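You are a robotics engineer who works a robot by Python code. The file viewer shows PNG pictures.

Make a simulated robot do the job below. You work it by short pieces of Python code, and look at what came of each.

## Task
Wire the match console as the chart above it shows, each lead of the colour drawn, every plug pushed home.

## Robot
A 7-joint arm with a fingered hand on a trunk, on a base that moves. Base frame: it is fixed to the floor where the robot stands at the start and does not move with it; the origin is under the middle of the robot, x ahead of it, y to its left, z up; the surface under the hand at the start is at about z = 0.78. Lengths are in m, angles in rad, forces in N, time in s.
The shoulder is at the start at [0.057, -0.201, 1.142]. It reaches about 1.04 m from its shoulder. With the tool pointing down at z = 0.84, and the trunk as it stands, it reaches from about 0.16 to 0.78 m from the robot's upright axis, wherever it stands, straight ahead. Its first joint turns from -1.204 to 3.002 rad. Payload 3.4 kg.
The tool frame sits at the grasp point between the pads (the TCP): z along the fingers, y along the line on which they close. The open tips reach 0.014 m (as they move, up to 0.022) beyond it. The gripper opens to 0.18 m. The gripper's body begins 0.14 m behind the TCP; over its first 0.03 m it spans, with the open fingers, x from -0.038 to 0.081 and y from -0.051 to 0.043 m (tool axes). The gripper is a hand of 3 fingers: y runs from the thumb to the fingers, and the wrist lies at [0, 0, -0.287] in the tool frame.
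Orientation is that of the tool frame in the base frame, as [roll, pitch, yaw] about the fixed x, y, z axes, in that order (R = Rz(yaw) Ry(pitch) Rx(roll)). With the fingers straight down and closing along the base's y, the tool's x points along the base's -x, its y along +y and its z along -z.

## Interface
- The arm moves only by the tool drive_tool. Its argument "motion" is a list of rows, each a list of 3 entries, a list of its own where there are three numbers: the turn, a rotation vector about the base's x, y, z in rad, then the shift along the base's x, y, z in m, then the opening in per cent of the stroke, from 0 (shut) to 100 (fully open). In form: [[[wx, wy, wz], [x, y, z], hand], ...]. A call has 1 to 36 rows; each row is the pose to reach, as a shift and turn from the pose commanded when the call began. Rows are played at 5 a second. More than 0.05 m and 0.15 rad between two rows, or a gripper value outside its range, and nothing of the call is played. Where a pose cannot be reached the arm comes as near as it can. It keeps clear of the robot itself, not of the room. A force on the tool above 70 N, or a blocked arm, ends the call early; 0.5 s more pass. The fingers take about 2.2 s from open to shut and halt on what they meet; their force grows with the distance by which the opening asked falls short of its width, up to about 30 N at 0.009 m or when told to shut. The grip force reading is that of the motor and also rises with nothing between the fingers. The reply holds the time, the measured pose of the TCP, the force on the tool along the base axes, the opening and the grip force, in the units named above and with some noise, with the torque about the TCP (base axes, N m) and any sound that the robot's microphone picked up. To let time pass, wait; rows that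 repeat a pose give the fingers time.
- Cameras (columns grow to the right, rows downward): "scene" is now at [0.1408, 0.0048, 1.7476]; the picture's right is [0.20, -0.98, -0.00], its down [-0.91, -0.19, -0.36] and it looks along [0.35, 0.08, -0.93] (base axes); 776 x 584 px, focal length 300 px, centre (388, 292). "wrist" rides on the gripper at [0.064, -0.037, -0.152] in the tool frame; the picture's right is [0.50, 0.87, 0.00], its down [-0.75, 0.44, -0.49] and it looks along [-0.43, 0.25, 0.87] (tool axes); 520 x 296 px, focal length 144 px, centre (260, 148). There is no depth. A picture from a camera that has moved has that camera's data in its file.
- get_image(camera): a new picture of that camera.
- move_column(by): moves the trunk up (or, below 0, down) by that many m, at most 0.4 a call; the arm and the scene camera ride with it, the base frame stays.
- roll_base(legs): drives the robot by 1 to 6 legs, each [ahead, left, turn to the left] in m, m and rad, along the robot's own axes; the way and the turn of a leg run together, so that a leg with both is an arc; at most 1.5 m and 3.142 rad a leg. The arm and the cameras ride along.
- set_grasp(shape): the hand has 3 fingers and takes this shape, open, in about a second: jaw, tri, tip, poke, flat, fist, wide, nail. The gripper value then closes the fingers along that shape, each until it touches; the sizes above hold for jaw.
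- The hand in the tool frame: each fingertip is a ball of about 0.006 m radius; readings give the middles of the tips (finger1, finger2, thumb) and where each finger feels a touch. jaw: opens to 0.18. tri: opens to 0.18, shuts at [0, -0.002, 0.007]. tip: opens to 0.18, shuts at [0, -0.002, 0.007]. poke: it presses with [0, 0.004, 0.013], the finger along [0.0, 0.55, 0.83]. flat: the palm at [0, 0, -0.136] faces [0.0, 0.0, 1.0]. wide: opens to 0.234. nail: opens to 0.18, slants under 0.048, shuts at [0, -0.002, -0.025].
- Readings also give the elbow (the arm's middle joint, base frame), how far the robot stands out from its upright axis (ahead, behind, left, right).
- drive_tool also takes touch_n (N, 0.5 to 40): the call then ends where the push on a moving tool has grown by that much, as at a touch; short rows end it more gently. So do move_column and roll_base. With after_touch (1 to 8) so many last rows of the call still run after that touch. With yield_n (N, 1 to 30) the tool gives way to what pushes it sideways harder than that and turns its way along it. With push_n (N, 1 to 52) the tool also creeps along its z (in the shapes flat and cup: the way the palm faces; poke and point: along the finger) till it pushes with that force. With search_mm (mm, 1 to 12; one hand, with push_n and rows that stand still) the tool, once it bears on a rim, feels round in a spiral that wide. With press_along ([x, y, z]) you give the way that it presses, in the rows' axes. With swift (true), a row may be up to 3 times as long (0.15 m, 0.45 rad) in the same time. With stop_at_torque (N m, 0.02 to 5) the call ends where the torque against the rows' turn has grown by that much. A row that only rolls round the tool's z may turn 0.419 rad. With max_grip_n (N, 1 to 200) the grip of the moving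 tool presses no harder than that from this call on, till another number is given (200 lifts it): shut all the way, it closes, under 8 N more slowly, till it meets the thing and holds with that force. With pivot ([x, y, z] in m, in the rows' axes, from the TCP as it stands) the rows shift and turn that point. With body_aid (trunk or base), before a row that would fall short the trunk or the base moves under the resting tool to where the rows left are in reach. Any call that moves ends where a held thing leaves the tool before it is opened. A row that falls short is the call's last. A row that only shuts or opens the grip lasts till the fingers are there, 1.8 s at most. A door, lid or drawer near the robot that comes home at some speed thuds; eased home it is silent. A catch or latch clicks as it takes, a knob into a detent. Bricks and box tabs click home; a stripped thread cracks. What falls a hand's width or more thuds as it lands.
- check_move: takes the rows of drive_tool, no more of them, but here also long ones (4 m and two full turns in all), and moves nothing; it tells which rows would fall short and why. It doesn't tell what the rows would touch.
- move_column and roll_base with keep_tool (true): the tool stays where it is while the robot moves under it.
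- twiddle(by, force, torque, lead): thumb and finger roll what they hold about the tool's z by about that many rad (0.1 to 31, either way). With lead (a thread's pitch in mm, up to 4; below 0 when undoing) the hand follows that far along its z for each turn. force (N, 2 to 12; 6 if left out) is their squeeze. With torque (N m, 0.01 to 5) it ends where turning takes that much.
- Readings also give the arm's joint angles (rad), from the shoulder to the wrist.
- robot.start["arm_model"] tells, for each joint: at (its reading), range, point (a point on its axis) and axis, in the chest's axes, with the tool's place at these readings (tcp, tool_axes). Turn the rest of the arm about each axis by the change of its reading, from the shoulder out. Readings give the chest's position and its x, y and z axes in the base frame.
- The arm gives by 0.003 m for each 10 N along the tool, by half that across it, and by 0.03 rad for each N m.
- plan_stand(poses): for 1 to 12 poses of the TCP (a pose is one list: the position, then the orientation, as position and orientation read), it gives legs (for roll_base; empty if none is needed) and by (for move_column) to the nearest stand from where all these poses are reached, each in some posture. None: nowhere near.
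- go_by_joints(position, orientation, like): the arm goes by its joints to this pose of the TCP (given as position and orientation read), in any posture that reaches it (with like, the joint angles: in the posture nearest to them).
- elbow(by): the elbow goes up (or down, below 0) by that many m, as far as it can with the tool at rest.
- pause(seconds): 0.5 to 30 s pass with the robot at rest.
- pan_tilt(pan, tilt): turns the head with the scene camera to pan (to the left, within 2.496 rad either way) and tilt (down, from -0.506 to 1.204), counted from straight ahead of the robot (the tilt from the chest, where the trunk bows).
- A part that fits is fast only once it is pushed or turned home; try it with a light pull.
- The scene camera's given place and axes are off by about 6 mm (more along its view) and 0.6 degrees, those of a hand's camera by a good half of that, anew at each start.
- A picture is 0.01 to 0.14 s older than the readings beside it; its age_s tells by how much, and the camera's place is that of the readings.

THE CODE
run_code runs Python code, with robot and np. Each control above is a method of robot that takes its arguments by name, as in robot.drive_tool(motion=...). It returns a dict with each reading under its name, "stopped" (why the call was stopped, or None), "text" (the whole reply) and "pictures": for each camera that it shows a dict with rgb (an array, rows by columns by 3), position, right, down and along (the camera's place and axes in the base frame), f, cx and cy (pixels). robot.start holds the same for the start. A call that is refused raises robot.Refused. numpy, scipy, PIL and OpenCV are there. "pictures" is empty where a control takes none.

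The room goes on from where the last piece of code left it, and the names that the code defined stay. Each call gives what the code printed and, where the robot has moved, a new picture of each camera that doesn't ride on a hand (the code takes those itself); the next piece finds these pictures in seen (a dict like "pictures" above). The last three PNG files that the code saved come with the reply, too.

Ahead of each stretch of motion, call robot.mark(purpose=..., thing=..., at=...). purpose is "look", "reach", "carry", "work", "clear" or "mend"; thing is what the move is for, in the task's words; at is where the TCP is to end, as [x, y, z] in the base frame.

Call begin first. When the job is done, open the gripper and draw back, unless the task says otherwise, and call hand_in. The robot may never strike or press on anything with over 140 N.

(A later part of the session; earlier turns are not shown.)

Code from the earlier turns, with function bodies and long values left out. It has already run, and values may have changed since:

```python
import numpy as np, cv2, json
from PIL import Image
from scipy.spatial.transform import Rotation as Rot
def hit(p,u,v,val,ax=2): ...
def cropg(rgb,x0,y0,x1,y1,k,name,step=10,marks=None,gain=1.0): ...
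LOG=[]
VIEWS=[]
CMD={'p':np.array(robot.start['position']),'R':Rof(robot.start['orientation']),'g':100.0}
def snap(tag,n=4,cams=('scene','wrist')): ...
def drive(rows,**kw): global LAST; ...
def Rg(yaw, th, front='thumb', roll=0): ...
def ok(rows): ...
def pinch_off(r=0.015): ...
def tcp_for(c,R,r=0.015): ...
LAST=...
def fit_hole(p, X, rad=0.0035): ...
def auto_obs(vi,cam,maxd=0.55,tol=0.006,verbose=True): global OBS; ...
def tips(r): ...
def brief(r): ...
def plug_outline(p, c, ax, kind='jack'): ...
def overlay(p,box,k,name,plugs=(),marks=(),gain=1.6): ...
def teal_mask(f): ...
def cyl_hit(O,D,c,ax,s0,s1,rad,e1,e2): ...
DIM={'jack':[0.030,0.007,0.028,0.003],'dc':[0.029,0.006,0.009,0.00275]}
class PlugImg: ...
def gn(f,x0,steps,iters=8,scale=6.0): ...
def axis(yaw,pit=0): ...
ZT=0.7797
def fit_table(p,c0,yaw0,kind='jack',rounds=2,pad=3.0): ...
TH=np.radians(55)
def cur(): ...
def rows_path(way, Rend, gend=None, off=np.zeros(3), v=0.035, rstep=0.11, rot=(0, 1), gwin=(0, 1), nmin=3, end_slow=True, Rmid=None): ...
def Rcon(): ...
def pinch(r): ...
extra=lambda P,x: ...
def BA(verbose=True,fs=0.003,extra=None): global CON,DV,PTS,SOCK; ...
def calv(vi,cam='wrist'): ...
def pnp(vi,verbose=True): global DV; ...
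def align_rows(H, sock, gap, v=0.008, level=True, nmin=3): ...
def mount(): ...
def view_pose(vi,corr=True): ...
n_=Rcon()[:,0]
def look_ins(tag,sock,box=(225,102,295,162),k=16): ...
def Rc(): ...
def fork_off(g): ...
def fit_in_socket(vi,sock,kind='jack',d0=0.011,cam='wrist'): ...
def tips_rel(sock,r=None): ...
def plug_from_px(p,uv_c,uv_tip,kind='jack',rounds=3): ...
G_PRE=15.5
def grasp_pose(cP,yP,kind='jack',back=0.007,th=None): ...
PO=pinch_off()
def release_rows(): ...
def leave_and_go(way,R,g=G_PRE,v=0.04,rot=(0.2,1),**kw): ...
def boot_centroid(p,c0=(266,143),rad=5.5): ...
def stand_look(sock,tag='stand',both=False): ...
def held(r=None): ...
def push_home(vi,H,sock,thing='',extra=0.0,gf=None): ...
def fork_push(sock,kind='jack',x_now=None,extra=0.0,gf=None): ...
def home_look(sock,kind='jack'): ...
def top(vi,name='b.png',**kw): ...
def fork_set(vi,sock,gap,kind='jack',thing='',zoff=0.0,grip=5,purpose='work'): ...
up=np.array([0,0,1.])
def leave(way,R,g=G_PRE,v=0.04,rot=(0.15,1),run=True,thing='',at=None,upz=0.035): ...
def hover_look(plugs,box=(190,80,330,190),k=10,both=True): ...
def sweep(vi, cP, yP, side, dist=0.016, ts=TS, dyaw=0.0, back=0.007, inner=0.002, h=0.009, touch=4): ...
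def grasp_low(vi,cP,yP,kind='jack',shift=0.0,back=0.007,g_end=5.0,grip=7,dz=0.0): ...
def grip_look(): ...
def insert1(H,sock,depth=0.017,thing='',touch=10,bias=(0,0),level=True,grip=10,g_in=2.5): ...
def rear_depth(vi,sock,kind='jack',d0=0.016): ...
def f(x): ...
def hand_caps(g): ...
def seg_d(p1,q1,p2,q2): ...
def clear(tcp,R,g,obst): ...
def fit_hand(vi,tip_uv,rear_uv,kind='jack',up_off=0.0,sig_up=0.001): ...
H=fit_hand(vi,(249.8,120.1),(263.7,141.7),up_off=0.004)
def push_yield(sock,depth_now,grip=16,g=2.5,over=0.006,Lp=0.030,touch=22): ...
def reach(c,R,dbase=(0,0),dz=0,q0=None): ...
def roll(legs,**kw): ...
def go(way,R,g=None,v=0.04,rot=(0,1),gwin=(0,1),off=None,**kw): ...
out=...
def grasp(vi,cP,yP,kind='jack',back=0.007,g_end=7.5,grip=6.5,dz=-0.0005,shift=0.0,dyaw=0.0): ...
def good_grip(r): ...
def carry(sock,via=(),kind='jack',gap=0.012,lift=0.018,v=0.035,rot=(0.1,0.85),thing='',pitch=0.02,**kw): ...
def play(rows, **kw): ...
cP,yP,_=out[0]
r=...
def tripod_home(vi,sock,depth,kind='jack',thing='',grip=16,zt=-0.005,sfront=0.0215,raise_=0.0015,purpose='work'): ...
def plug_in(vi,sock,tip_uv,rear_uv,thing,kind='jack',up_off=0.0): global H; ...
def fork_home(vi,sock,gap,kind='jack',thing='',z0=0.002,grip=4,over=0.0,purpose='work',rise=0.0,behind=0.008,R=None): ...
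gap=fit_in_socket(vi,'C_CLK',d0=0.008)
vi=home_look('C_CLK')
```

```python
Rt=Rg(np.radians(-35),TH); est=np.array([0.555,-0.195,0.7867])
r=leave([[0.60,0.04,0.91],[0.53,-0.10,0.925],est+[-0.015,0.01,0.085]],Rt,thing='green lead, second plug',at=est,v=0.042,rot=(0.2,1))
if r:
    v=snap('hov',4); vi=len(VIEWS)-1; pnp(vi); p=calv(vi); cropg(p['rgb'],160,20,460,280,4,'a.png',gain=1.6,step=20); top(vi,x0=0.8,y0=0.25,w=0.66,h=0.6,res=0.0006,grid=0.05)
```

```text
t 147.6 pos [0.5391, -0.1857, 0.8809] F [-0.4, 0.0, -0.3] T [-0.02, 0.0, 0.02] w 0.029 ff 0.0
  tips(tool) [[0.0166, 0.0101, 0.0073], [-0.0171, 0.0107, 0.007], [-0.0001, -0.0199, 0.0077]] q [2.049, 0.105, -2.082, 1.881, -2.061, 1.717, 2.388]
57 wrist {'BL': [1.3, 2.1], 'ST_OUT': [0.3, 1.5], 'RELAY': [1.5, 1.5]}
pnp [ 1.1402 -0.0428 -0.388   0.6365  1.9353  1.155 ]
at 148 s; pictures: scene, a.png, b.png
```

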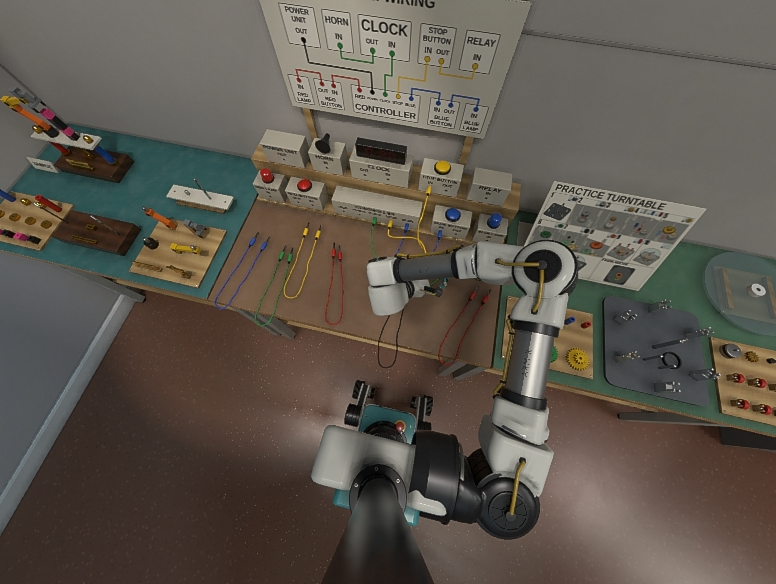

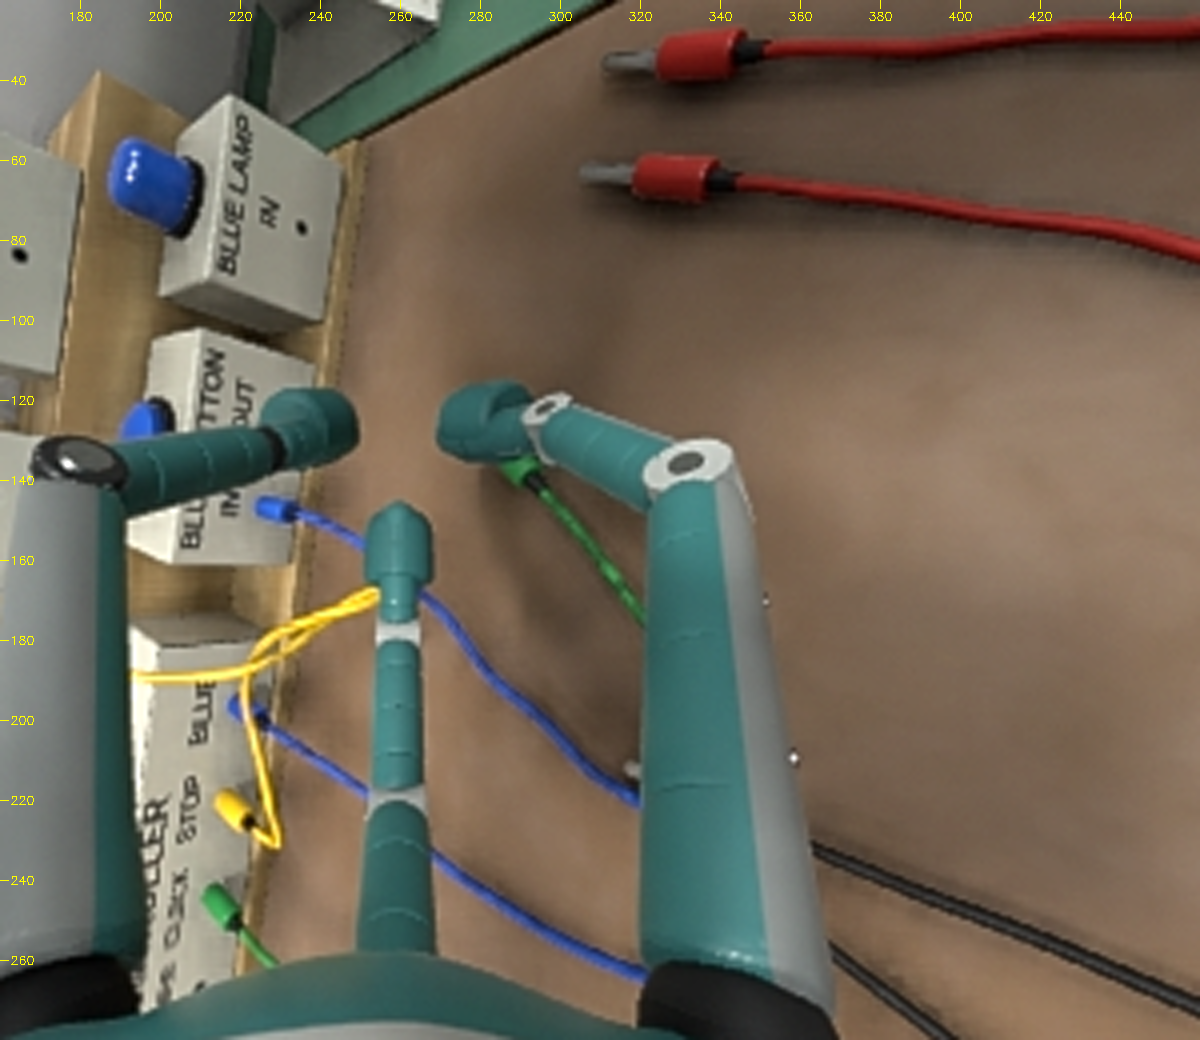

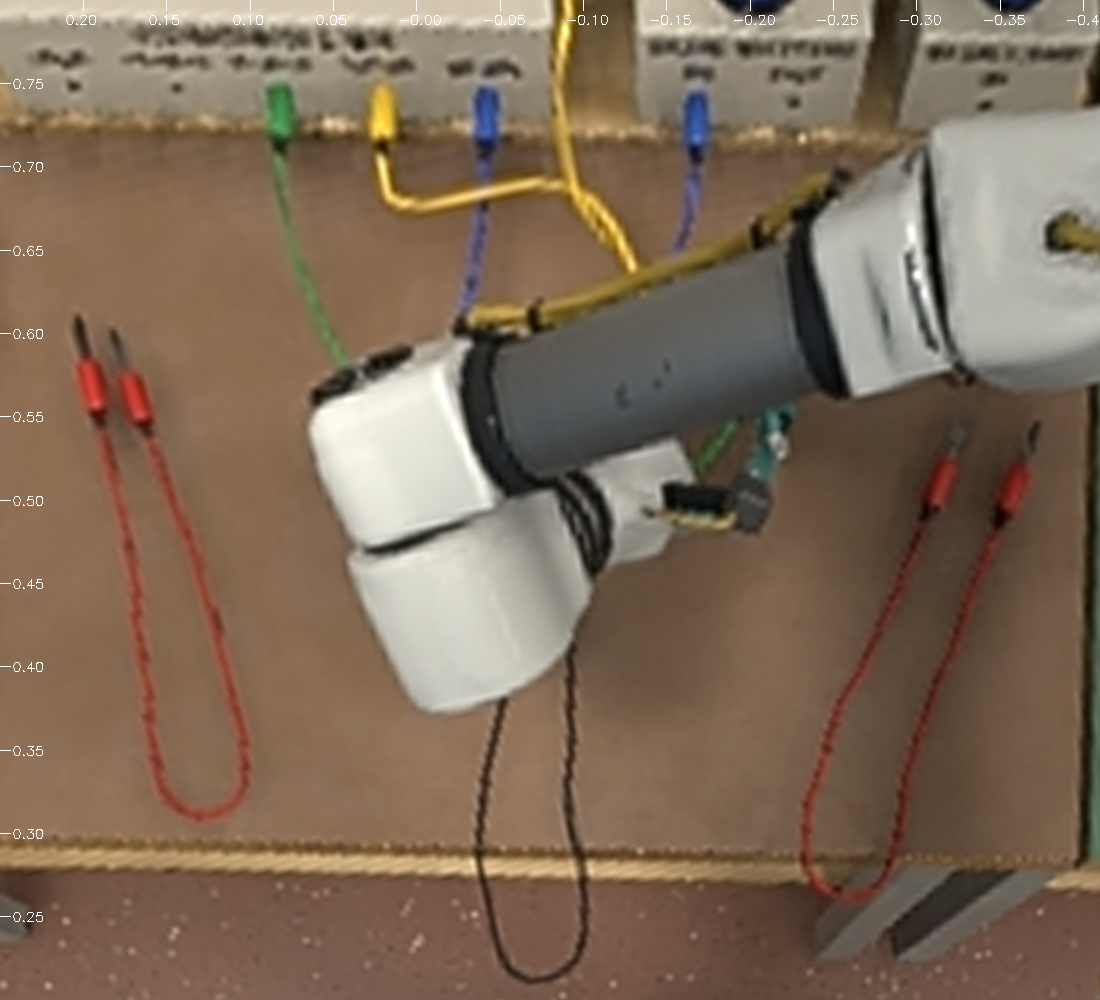

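```python
a_=hit(p,292,139.3,0.7867); b_=hit(p,304,155.8,0.784); yP=np.arctan2(*(a_-b_)[1::-1]); cP=a_+axis(yP)*0.014; print(cP,np.degrees(yP))
c,Rt=grasp_pose(cP,yP)
r=go([c+[0,0,0.024]],Rt,G_PRE,v=0.03)
if r: vi,out=hover_look([(cP,yP)],both=False)
```

```text
[ 0.5664 -0.2066  0.7867] -45.23838845995933
t 149.0 pos [0.5612, -0.2001, 0.8202] F [-0.5, 0.3, -0.3] T [0.01, 0.0, 0.03] w 0.029 ff 0.0
  tips(tool) [[0.0166, 0.0101, 0.0073], [-0.0171, 0.0107, 0.007], [-0.0001, -0.0199, 0.0077]] q [1.902, 0.056, -2.129, 1.663, -2.073, 1.73, 2.426]
58 wrist {'BL': [1.2, 1.1], 'ST_OUT': [0.6, 0.9], 'RELAY': [1.5, 1.0]}
pnp [ 0.7751 -0.3596 -0.1469  0.7452  1.3249  1.2022]
[ 0.565  -0.2062  0.7867] -41.04771667111892 4.749222831553821
at 149 s; pictures: scene, a.png
```

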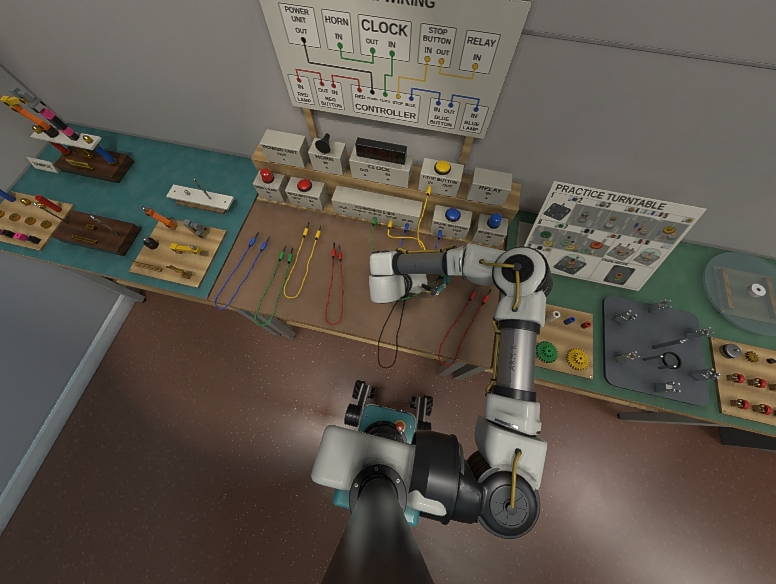

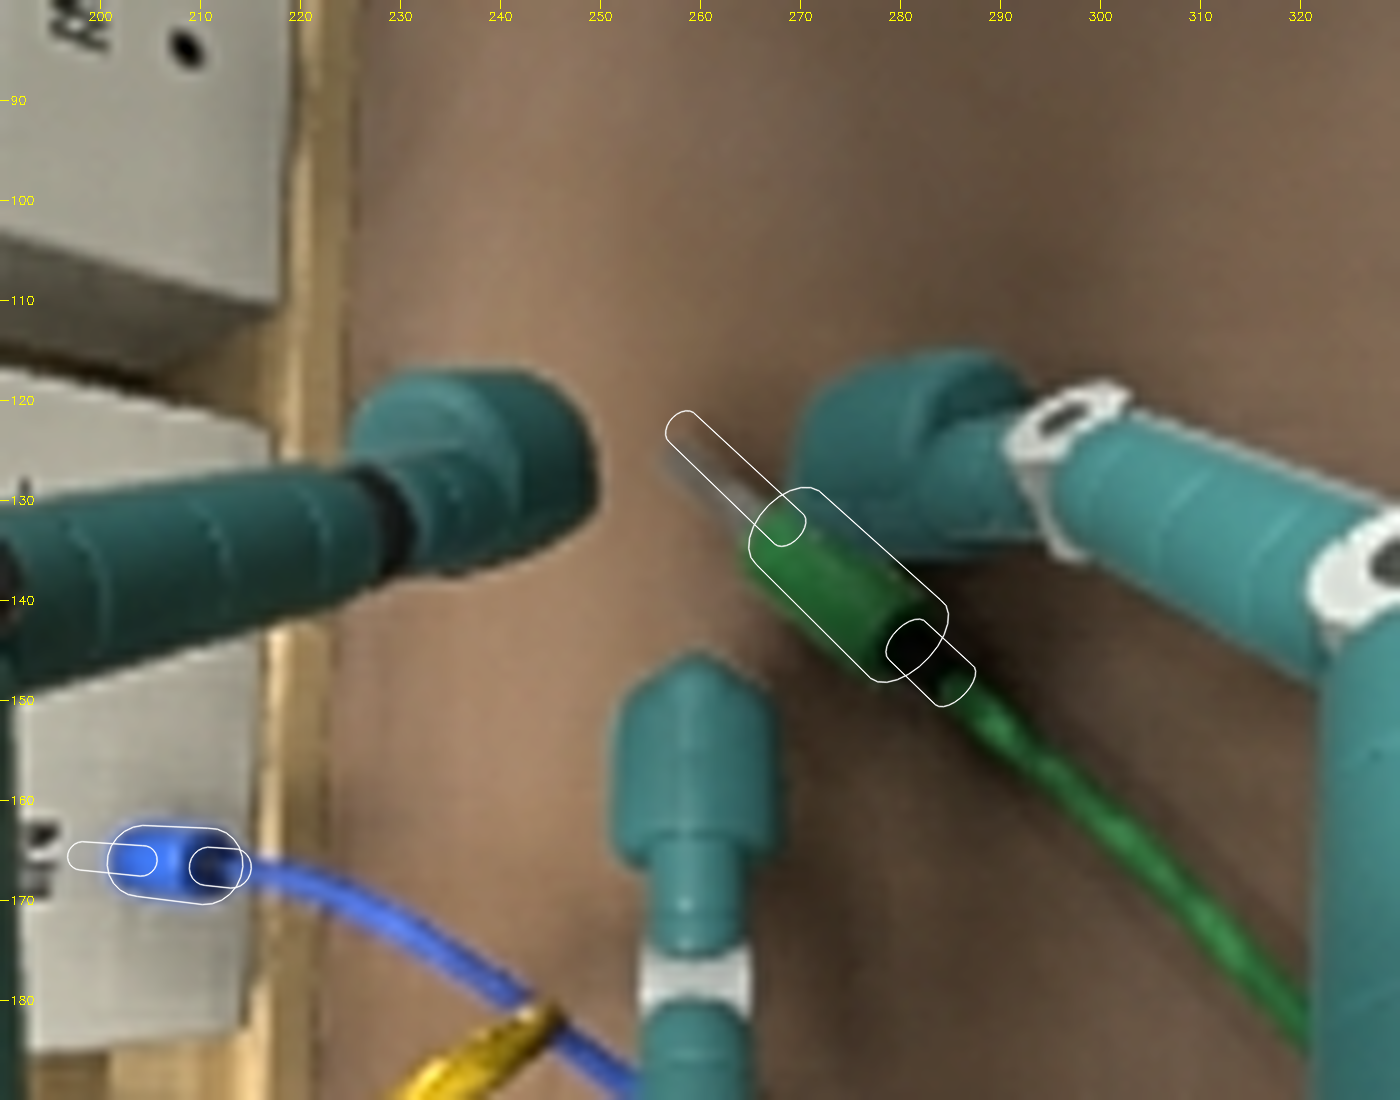

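```python
import inspect
names=['grasp','grasp_low','sweep','hover_look','good_grip','carry','stand_look','fit_hand','insert1','fork_home','home_look','plug_in','leave','go','roll','plug_from_px','fit_table','grasp_pose','top','overlay','cropg','hit','proj','snap','ok','drive','play','rows_path','Rg','tips_rel','align_rows','brief']
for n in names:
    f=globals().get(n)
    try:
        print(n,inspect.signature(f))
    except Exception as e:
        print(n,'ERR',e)
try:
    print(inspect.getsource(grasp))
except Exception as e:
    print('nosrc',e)
print(vi,out)
```

```text
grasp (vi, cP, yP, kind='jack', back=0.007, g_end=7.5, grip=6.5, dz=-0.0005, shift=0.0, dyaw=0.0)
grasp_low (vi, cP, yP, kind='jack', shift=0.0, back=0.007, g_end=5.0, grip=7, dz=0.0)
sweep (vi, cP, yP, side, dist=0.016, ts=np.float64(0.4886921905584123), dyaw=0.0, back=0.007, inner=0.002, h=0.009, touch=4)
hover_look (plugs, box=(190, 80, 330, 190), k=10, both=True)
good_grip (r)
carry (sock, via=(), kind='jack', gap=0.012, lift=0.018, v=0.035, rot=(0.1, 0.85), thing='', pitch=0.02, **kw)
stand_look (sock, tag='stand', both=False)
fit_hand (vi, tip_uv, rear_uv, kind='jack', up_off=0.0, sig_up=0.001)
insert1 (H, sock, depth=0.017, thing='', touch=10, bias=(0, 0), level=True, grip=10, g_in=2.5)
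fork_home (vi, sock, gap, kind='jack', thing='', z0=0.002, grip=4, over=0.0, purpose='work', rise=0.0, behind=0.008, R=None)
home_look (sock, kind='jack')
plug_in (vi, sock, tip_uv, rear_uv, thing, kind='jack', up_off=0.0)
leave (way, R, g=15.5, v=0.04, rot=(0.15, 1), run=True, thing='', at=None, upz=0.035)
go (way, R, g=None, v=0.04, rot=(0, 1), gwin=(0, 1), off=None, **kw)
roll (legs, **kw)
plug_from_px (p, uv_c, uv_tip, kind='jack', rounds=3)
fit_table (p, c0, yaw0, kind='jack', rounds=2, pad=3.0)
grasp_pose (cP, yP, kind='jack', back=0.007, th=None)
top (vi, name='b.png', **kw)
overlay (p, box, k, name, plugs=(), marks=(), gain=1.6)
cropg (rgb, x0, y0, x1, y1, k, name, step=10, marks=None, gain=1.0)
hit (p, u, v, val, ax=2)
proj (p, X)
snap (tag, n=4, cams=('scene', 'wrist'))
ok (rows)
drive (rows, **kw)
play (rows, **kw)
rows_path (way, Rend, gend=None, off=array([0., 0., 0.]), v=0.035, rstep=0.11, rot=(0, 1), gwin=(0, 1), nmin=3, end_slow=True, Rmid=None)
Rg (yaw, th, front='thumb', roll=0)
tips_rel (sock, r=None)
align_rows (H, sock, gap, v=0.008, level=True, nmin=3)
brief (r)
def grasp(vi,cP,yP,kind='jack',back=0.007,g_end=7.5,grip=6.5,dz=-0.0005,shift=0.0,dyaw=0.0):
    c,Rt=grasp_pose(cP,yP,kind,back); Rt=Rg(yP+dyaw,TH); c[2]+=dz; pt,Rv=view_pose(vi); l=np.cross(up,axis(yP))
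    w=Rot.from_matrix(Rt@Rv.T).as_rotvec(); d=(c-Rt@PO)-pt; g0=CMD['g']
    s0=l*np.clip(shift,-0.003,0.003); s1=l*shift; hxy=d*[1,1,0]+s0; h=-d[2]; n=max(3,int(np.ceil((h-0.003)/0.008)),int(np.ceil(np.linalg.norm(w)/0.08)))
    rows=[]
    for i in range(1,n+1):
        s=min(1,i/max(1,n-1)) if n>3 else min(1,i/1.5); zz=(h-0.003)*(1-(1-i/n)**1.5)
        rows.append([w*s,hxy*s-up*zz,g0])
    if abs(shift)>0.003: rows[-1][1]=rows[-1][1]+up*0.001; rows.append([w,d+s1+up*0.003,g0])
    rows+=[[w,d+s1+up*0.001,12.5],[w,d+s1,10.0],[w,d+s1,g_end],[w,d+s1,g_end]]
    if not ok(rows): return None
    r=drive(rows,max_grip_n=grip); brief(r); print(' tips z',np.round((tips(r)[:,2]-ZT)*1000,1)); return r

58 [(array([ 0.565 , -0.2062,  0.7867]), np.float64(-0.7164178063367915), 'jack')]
at 149 s; pictures: none, as the robot has not moved
```

```python
p=calv(58)
zt=ZT+0.007
tipw=hit(p,257.3,125.7,zt); rearw=hit(p,281,144.5,zt)
print(tipw,rearw,np.linalg.norm(tipw-rearw),np.degrees(np.arctan2(*(tipw-rearw)[1::-1])))
yP=np.arctan2(*(tipw-rearw)[1::-1]); cP=rearw+axis(yP)*0.014
print(cP)
overlay(p,(230,105,310,175),14,'a.png',[(cP,axis(yP),'jack')])
cropg(p['rgb'],230,105,310,175,14,'c.png',gain=1.6)
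top(58)
```

```text
[ 0.6    -0.2306  0.7867] [ 0.5538 -0.1963  0.7867] 0.05755035848760994 -36.63563839778487
[ 0.5651 -0.2046  0.7867]
Traceback (most recent call last):
  File "code78", line 9, in <module>
    top(58)
    ~~~^^^^
  File "code39", line 16, in top
    p=calv(vi,'scene'); p['rgb']=np.clip(p['f32']*1.3,0,255).astype(np.uint8)
  File "code24", line 33, in calv
    return cal(VIEWS[vi][cam],cam,CAL[cam]+np.r_[DV.get((vi,cam),np.zeros(6)),0])
               ~~~~~~~~~^^^^^
KeyError: 'scene'
at 149 s; pictures: a.png, c.png
```

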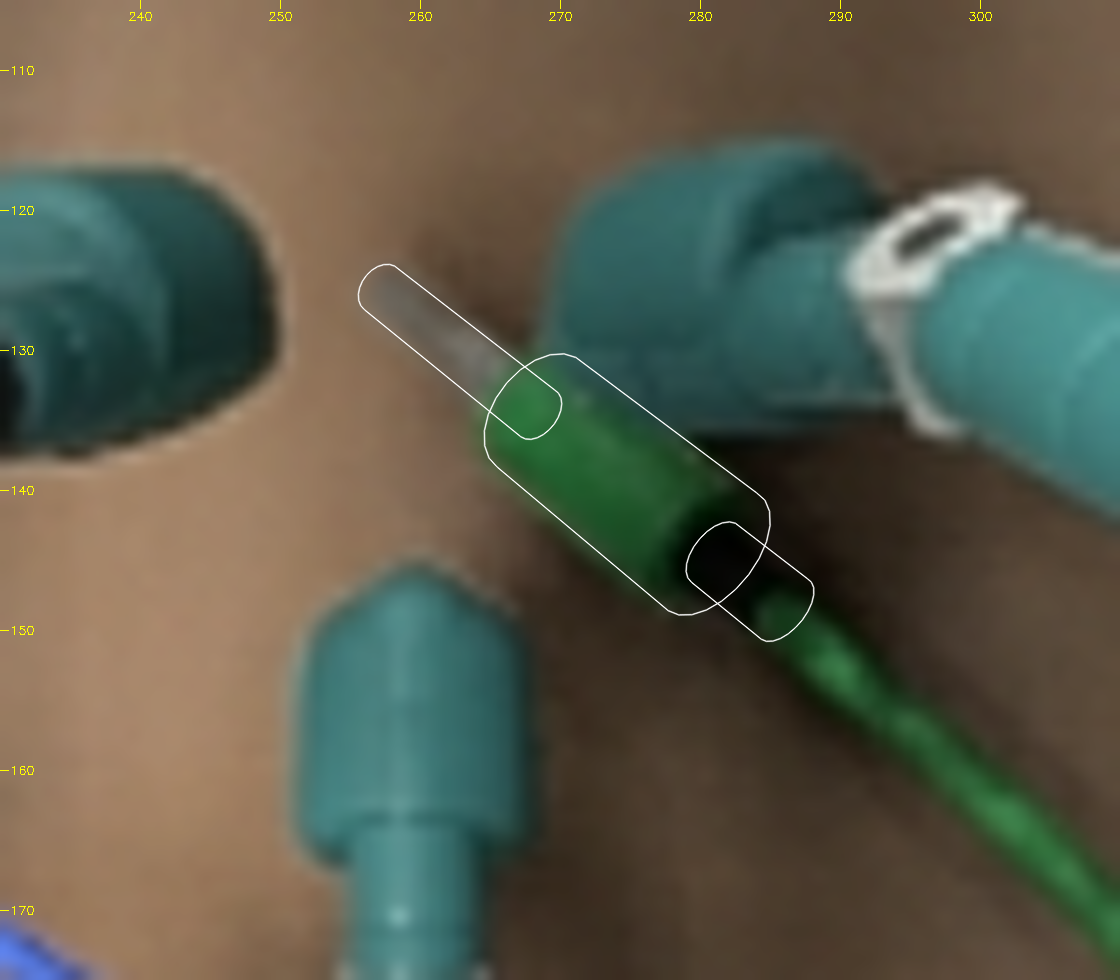

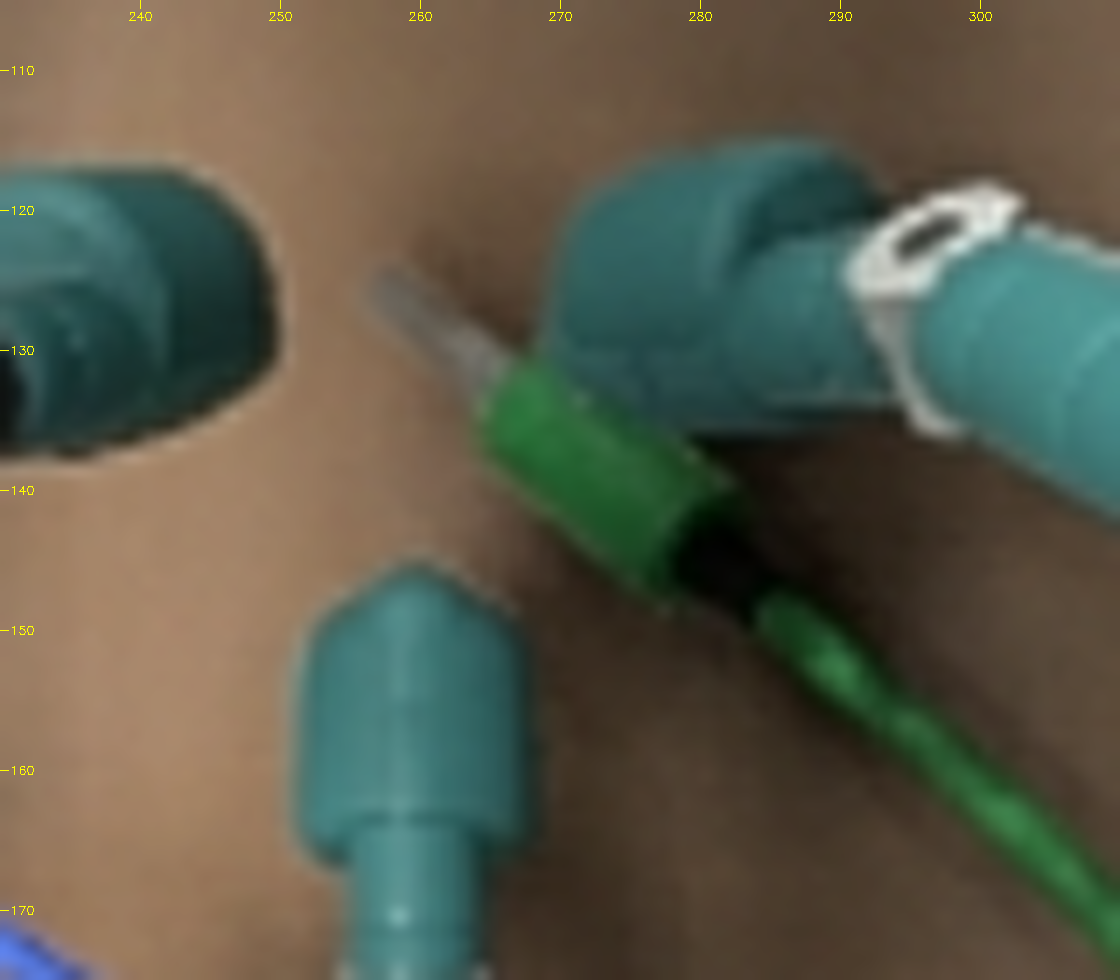

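```python
v=snap('ov',4); vj=len(VIEWS)-1; top(vj)
Image.fromarray(np.clip(v['scene']['f32']*1.3,0,255).astype(np.uint8)).resize((1552,1168),Image.BICUBIC).save('c.png')
print(cur(),LAST['joint angles']); print({k:np.round(s,3).tolist() for k,s in SOCK.items()})
```

```text
(array([ 0.5612, -0.2001,  0.8202]), array([[-0.707 , -0.4035,  0.5808],
       [-0.7072,  0.4011, -0.5822],
       [ 0.002 , -0.8224, -0.5689]])) [1.902, 0.056, -2.129, 1.663, -2.073, 1.73, 2.426]
{'RL': [0.734, 0.486, 0.817], 'RB_OUT': [0.732, 0.374, 0.817], 'RB_IN': [0.73, 0.319, 0.817], 'C_RED': [0.728, 0.196, 0.817], 'C_PWR': [0.727, 0.136, 0.817], 'C_CLK': [0.725, 0.076, 0.817], 'C_STOP': [0.724, 0.016, 0.817], 'C_BLUE': [0.723, -0.044, 0.817], 'BB_IN': [0.72, -0.166, 0.817], 'BB_OUT': [0.719, -0.221, 0.817], 'BL': [0.717, -0.334, 0.817], 'PWR': [0.807, 0.415, 0.942], 'HORN': [0.804, 0.26, 0.942], 'CLK_OUT': [0.801, 0.125, 0.942], 'CLK_IN': [0.799, 0.045, 0.942], 'ST_IN': [0.796, -0.097, 0.942], 'ST_OUT': [0.795, -0.153, 0.942], 'RELAY': [0.792, -0.286, 0.942]}
at 149 s; pictures: b.png, c.png
```

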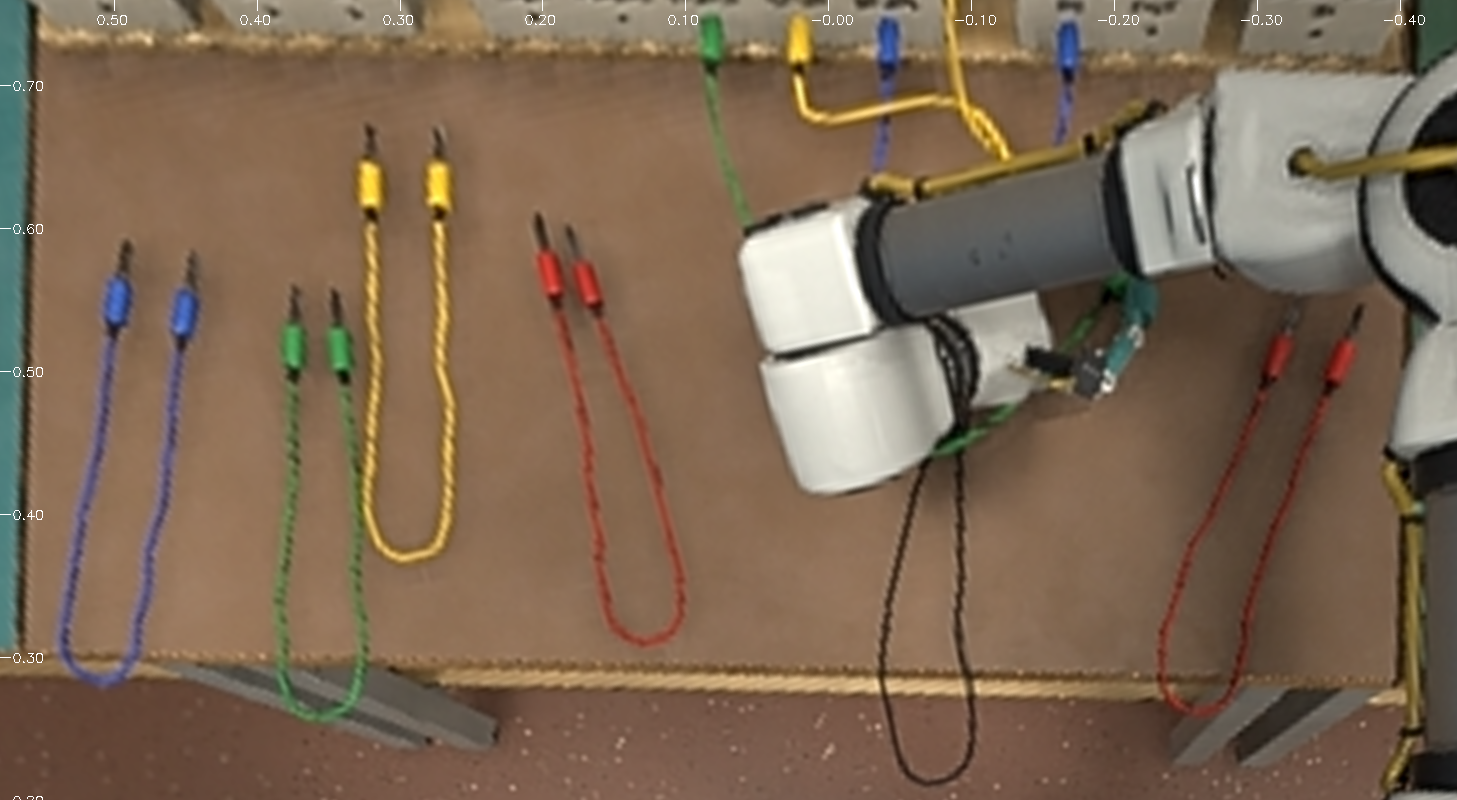

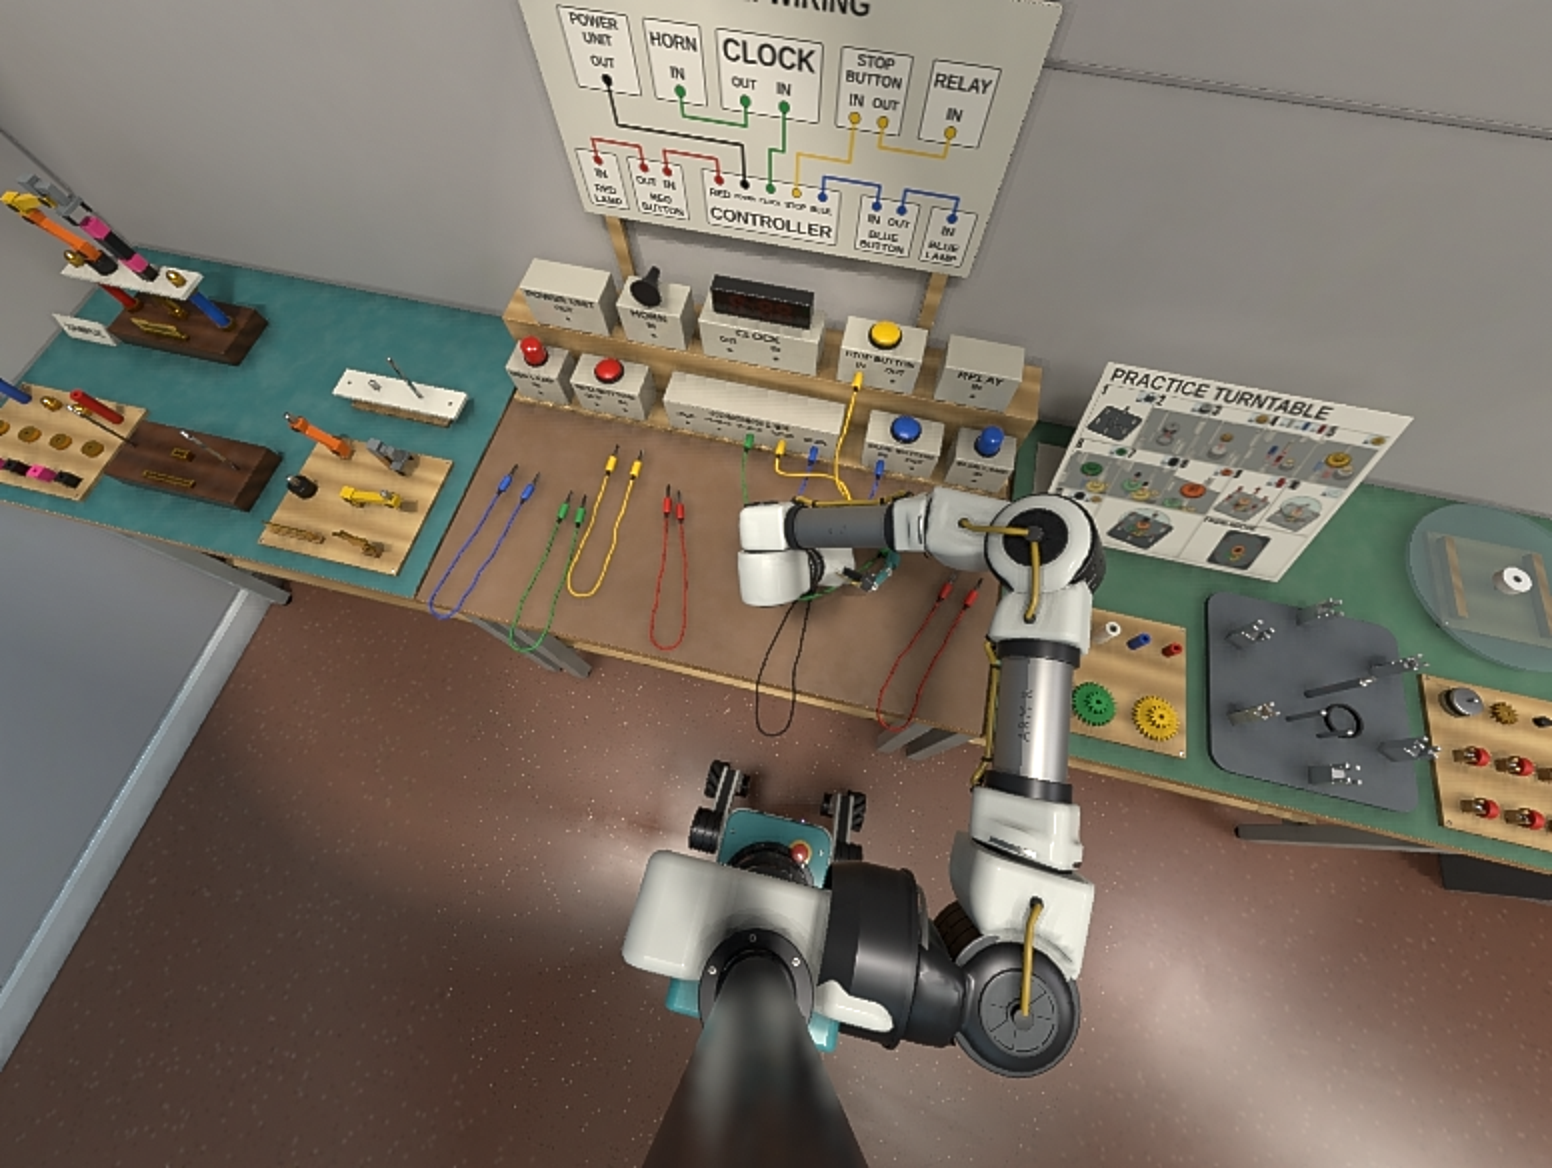

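```python
def plug_in(vi,sock,tip_uv,rear_uv,thing,kind='jack',up_off=0.0,R=None):
    global H
    H=fit_hand(vi,tip_uv,rear_uv,kind=kind,up_off=up_off)
    res=insert1(H,sock,thing=thing,depth=0.0145,touch=8,grip=8,g_in=5)
    if res is None: return vi
    vi,e2=res
    if e2[0]>0.007 and held():
        fork_home(vi,sock,0.030-e2[0]+0.002,thing=thing,R=R); vi=home_look(sock); top(vi)
    else:
        v=snap('chk',4); vi=len(VIEWS)-1; pnp(vi,False); overlay(calv(vi),(215,92,295,162),10,'a.png',[]); top(vi)
    return len(VIEWS)-1
c,Rt=grasp_pose(cP,yP)
robot.mark(purpose='reach',thing='green lead, second plug',at=list(map(float,c-Rt@PO)))
r=grasp(58,cP,yP,g_end=6.8,grip=6.2,dyaw=-0.03); print(good_grip(r)); grip_look()
```

```text
t 151.1 pos [0.5603, -0.2, 0.7956] F [-0.4, 0.7, 0.5] T [0.02, -0.01, 0.02] w 0.0195 ff 6.5
  tips(tool) [[0.0116, 0.0034, 0.0055], [-0.0109, 0.004, 0.0059], [0.0, -0.01, 0.004]] q [1.887, 0.072, -2.176, 1.733, -2.154, 1.655, 2.44]
  > mean force: [-0.12, 0.23, 0.36]
  > touch: [[0.0073, 0.0038, 0.0065], [-0.0071, 0.0041, 0.0067], [0.0001, -0.005, 0.0082]]
 tips z [ 9.9  9.3 21.7]
  span 0.0225 contact below tip centre 0.0007
True
at 151 s; pictures: scene, b.png
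```

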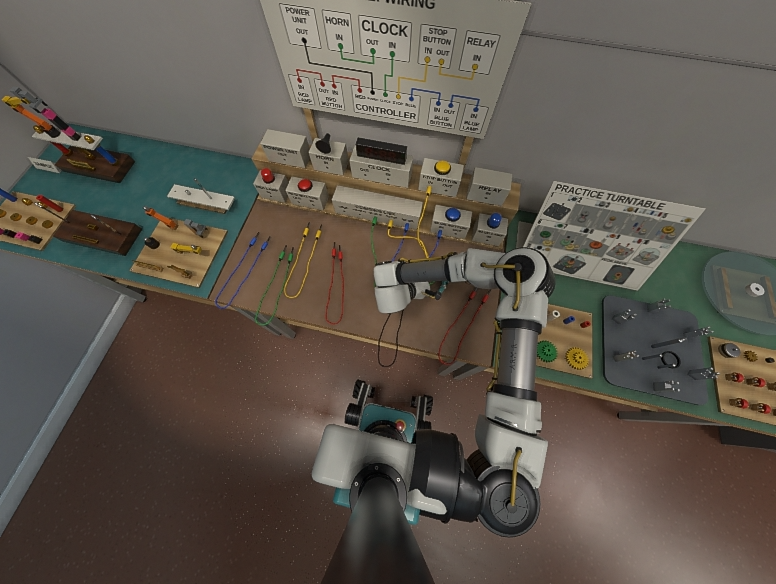

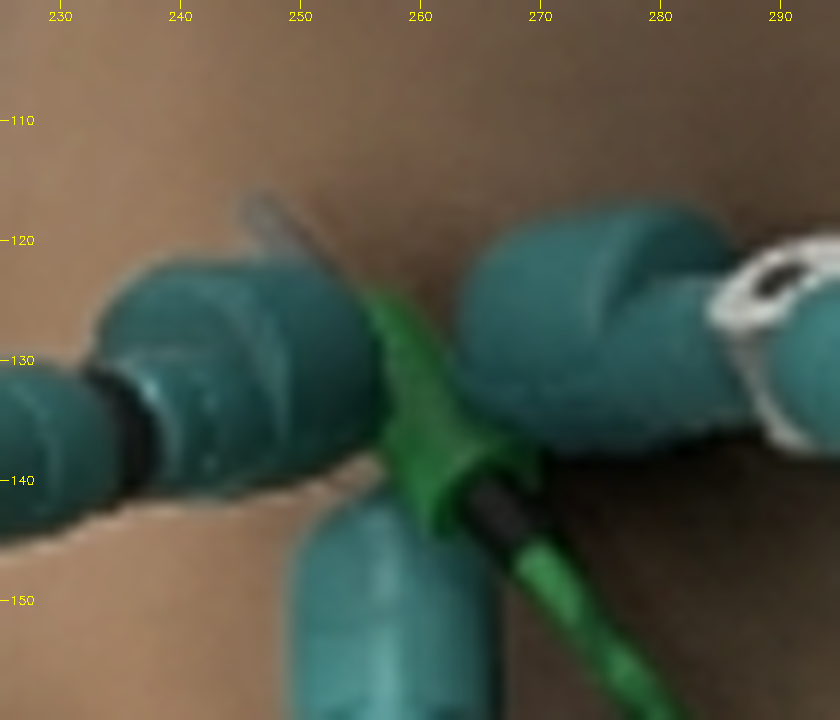

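```python
print(reach(SOCK['CLK_IN']-n_*0.03,Rg(CON[0],TH),q0=np.array(LAST['joint angles'])))
r=carry('CLK_IN',via=[[0.565,-0.185,0.875],[0.60,-0.09,0.935],[0.675,0.025,0.952]],thing='green lead to CLOCK IN',lift=0.025,v=0.035)
if r is not None and held(r): vi=stand_look('CLK_IN',both=True); top(vi)
```

```text
([1.86, -0.06, -1.78, 1.09, -2.27, 1.15, 1.41], np.float64(0.0), 'margin', np.float64(0.34), 'elbow', [0.39, -0.27, 1.2])
rows 14
t 154.5 pos [0.7339, 0.0447, 0.9498] F [1.2, -0.5, -1.3] T [-0.01, -0.03, 0.01] w 0.0195 ff 6.3
  tips(tool) [[0.0116, 0.0034, 0.0055], [-0.0109, 0.004, 0.0059], [0.0, -0.01, 0.004]] q [1.995, -0.089, -1.965, 1.229, -2.169, 1.129, 1.609]
  > touch: [[0.0064, 0.0041, 0.0058], [-0.0073, 0.0048, 0.0064], [0.0004, -0.0052, 0.0087]]
61 wrist {'RB_OUT': [0.3, -0.5], 'RB_IN': [0.3, -0.6], 'C_RED': [0.5, -0.4], 'C_PWR': [0.3, -0.6], 'CLK_OUT': [0.7, -0.0]}
pnp [ 0.2307 -0.6103  0.0864 -1.1875 -0.4331  1.308 ]
at 155 s; pictures: scene, a.png, b.png
```

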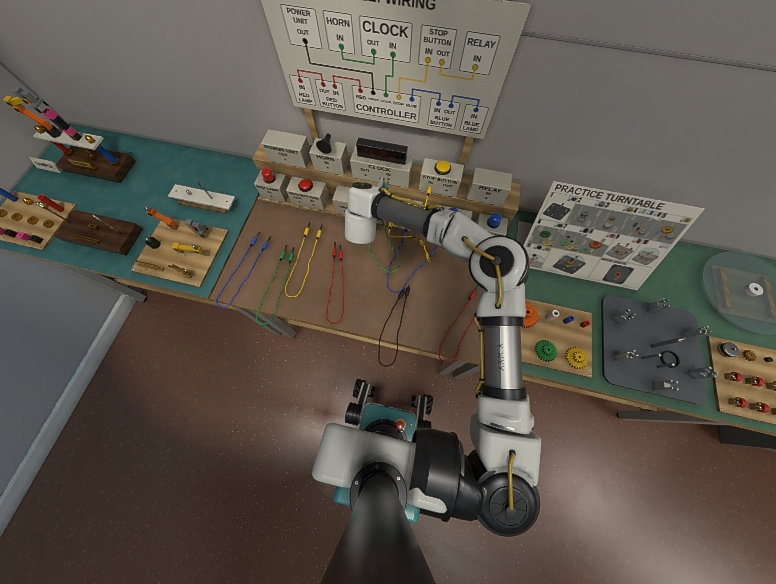

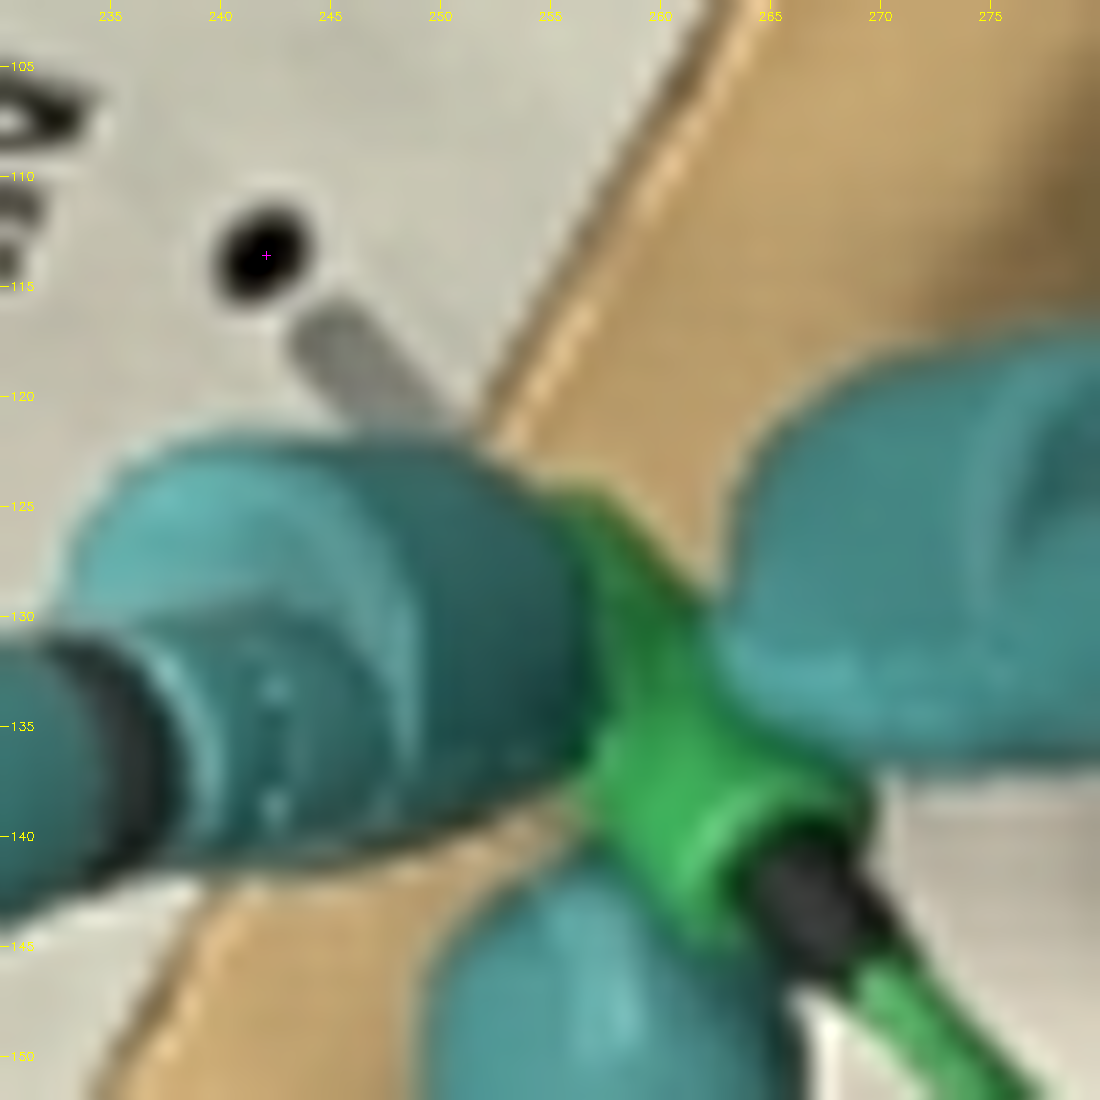

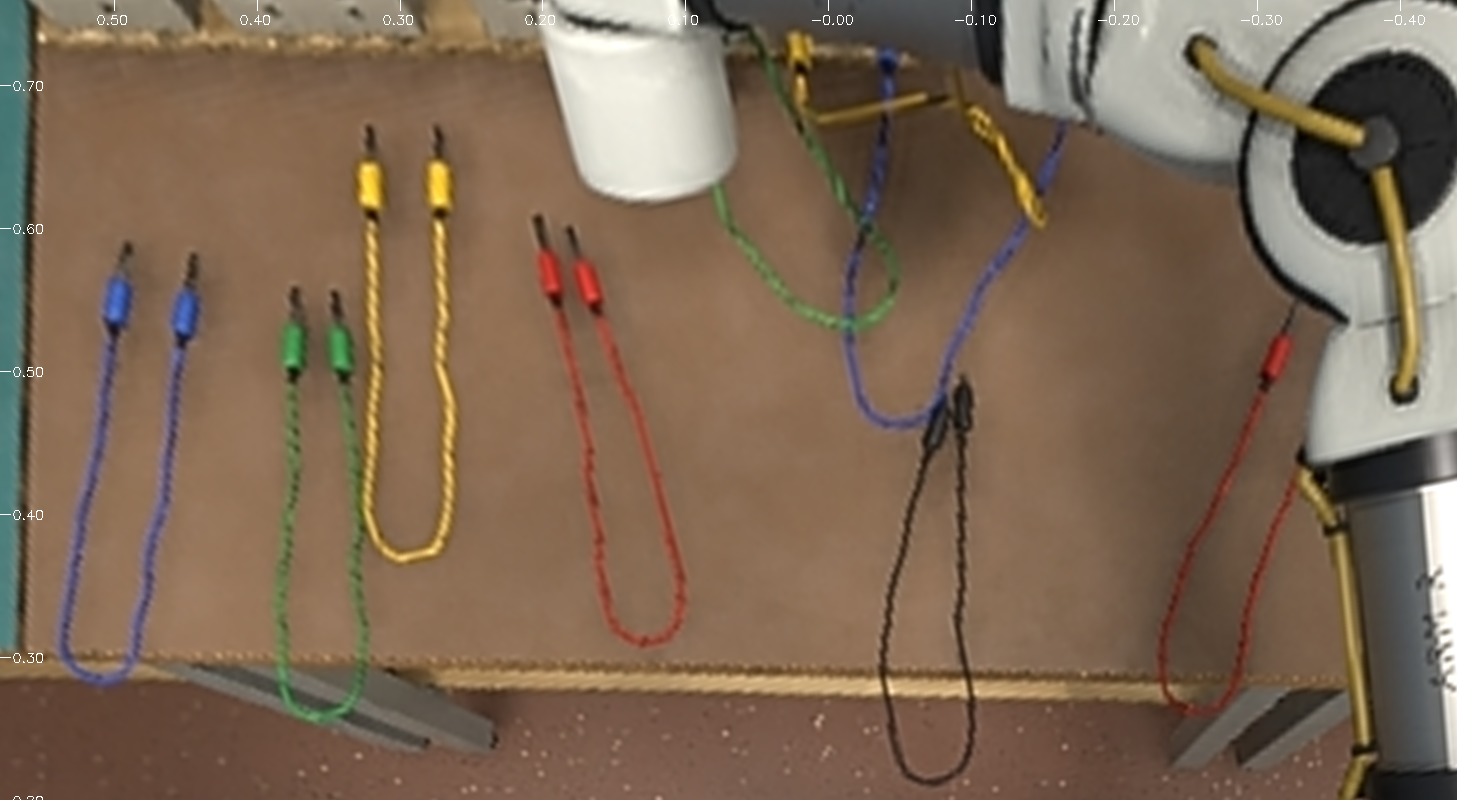

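```python
vi=plug_in(vi,'CLK_IN',(245.3,117.8),(265.2,141.5),'green plug into CLOCK IN')
```

```text
yaw-con 0.3 pitch 1.5 pinch from front 0.0210 res [ 0.1  0.1  0.   0.   0.  -0.   0.  -0.1  0.1]
tip - socket [-12.   -1.2   2.6]
t 157.5 pos [0.7575, 0.0488, 0.9484] F [-6.1, -0.9, 1.0] T [-0.02, 0.05, -0.07] w 0.0189 ff 8.6
  tips(tool) [[0.0119, 0.0046, 0.0067], [-0.0109, 0.004, 0.0059], [0.0002, -0.008, 0.0031]] q [1.96, -0.108, -1.948, 1.105, -2.136, 1.087, 1.503]
  > touch: [[0.0072, 0.0046, 0.0061], [-0.0069, 0.004, 0.0057], [0.0, -0.0046, 0.0072]]
tip now [11.   1.5  1.4]
t 160.6 pos [0.7402, 0.0465, 0.9522] F [-3.8, 0.2, 0.7] T [-0.03, 0.03, -0.03] w 0.0026 ff 3.8
  tips(tool) [[0.0075, 0.0036, 0.0074], [-0.0068, 0.0051, 0.0073], [0.0006, -0.0047, 0.0065]] q [1.983, -0.091, -1.946, 1.18, -2.143, 1.119, 1.55]
  > touch: [[0.0059, 0.0026, 0.0118], [-0.005, 0.0023, 0.0114], -]
[[-55.0, -7.1, 3.4], [-55.9, 7.2, 2.1], [-50.9, -0.1, 10.6]]
t 162.5 pos [0.744, 0.0507, 0.9529] F [-9.5, -1.6, 1.6] T [-0.05, 0.11, -0.06] w 0.0036 ff 3.9
  tips(tool) [[0.0101, 0.006, 0.0074], [-0.0058, 0.0055, 0.0071], [-0.0004, -0.0031, 0.0058]] q [1.965, -0.11, -1.93, 1.124, -2.126, 1.121, 1.511]
  > touch: [[0.0088, 0.0066, 0.0128], [-0.0036, 0.0038, 0.0127], -]
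  > stopped in row 7: the force on the tool changed by as much as was asked; the commanded pose now lies on the row's line, as far along as the tool got
[[-52.8, -5.4, 2.0], [-52.6, 10.5, 2.6], [-48.7, 5.1, 10.4]] no snap
fork by picture [-52.4   2.2   1. ]
at 163 s; pictures: scene, a.png, b.png
```

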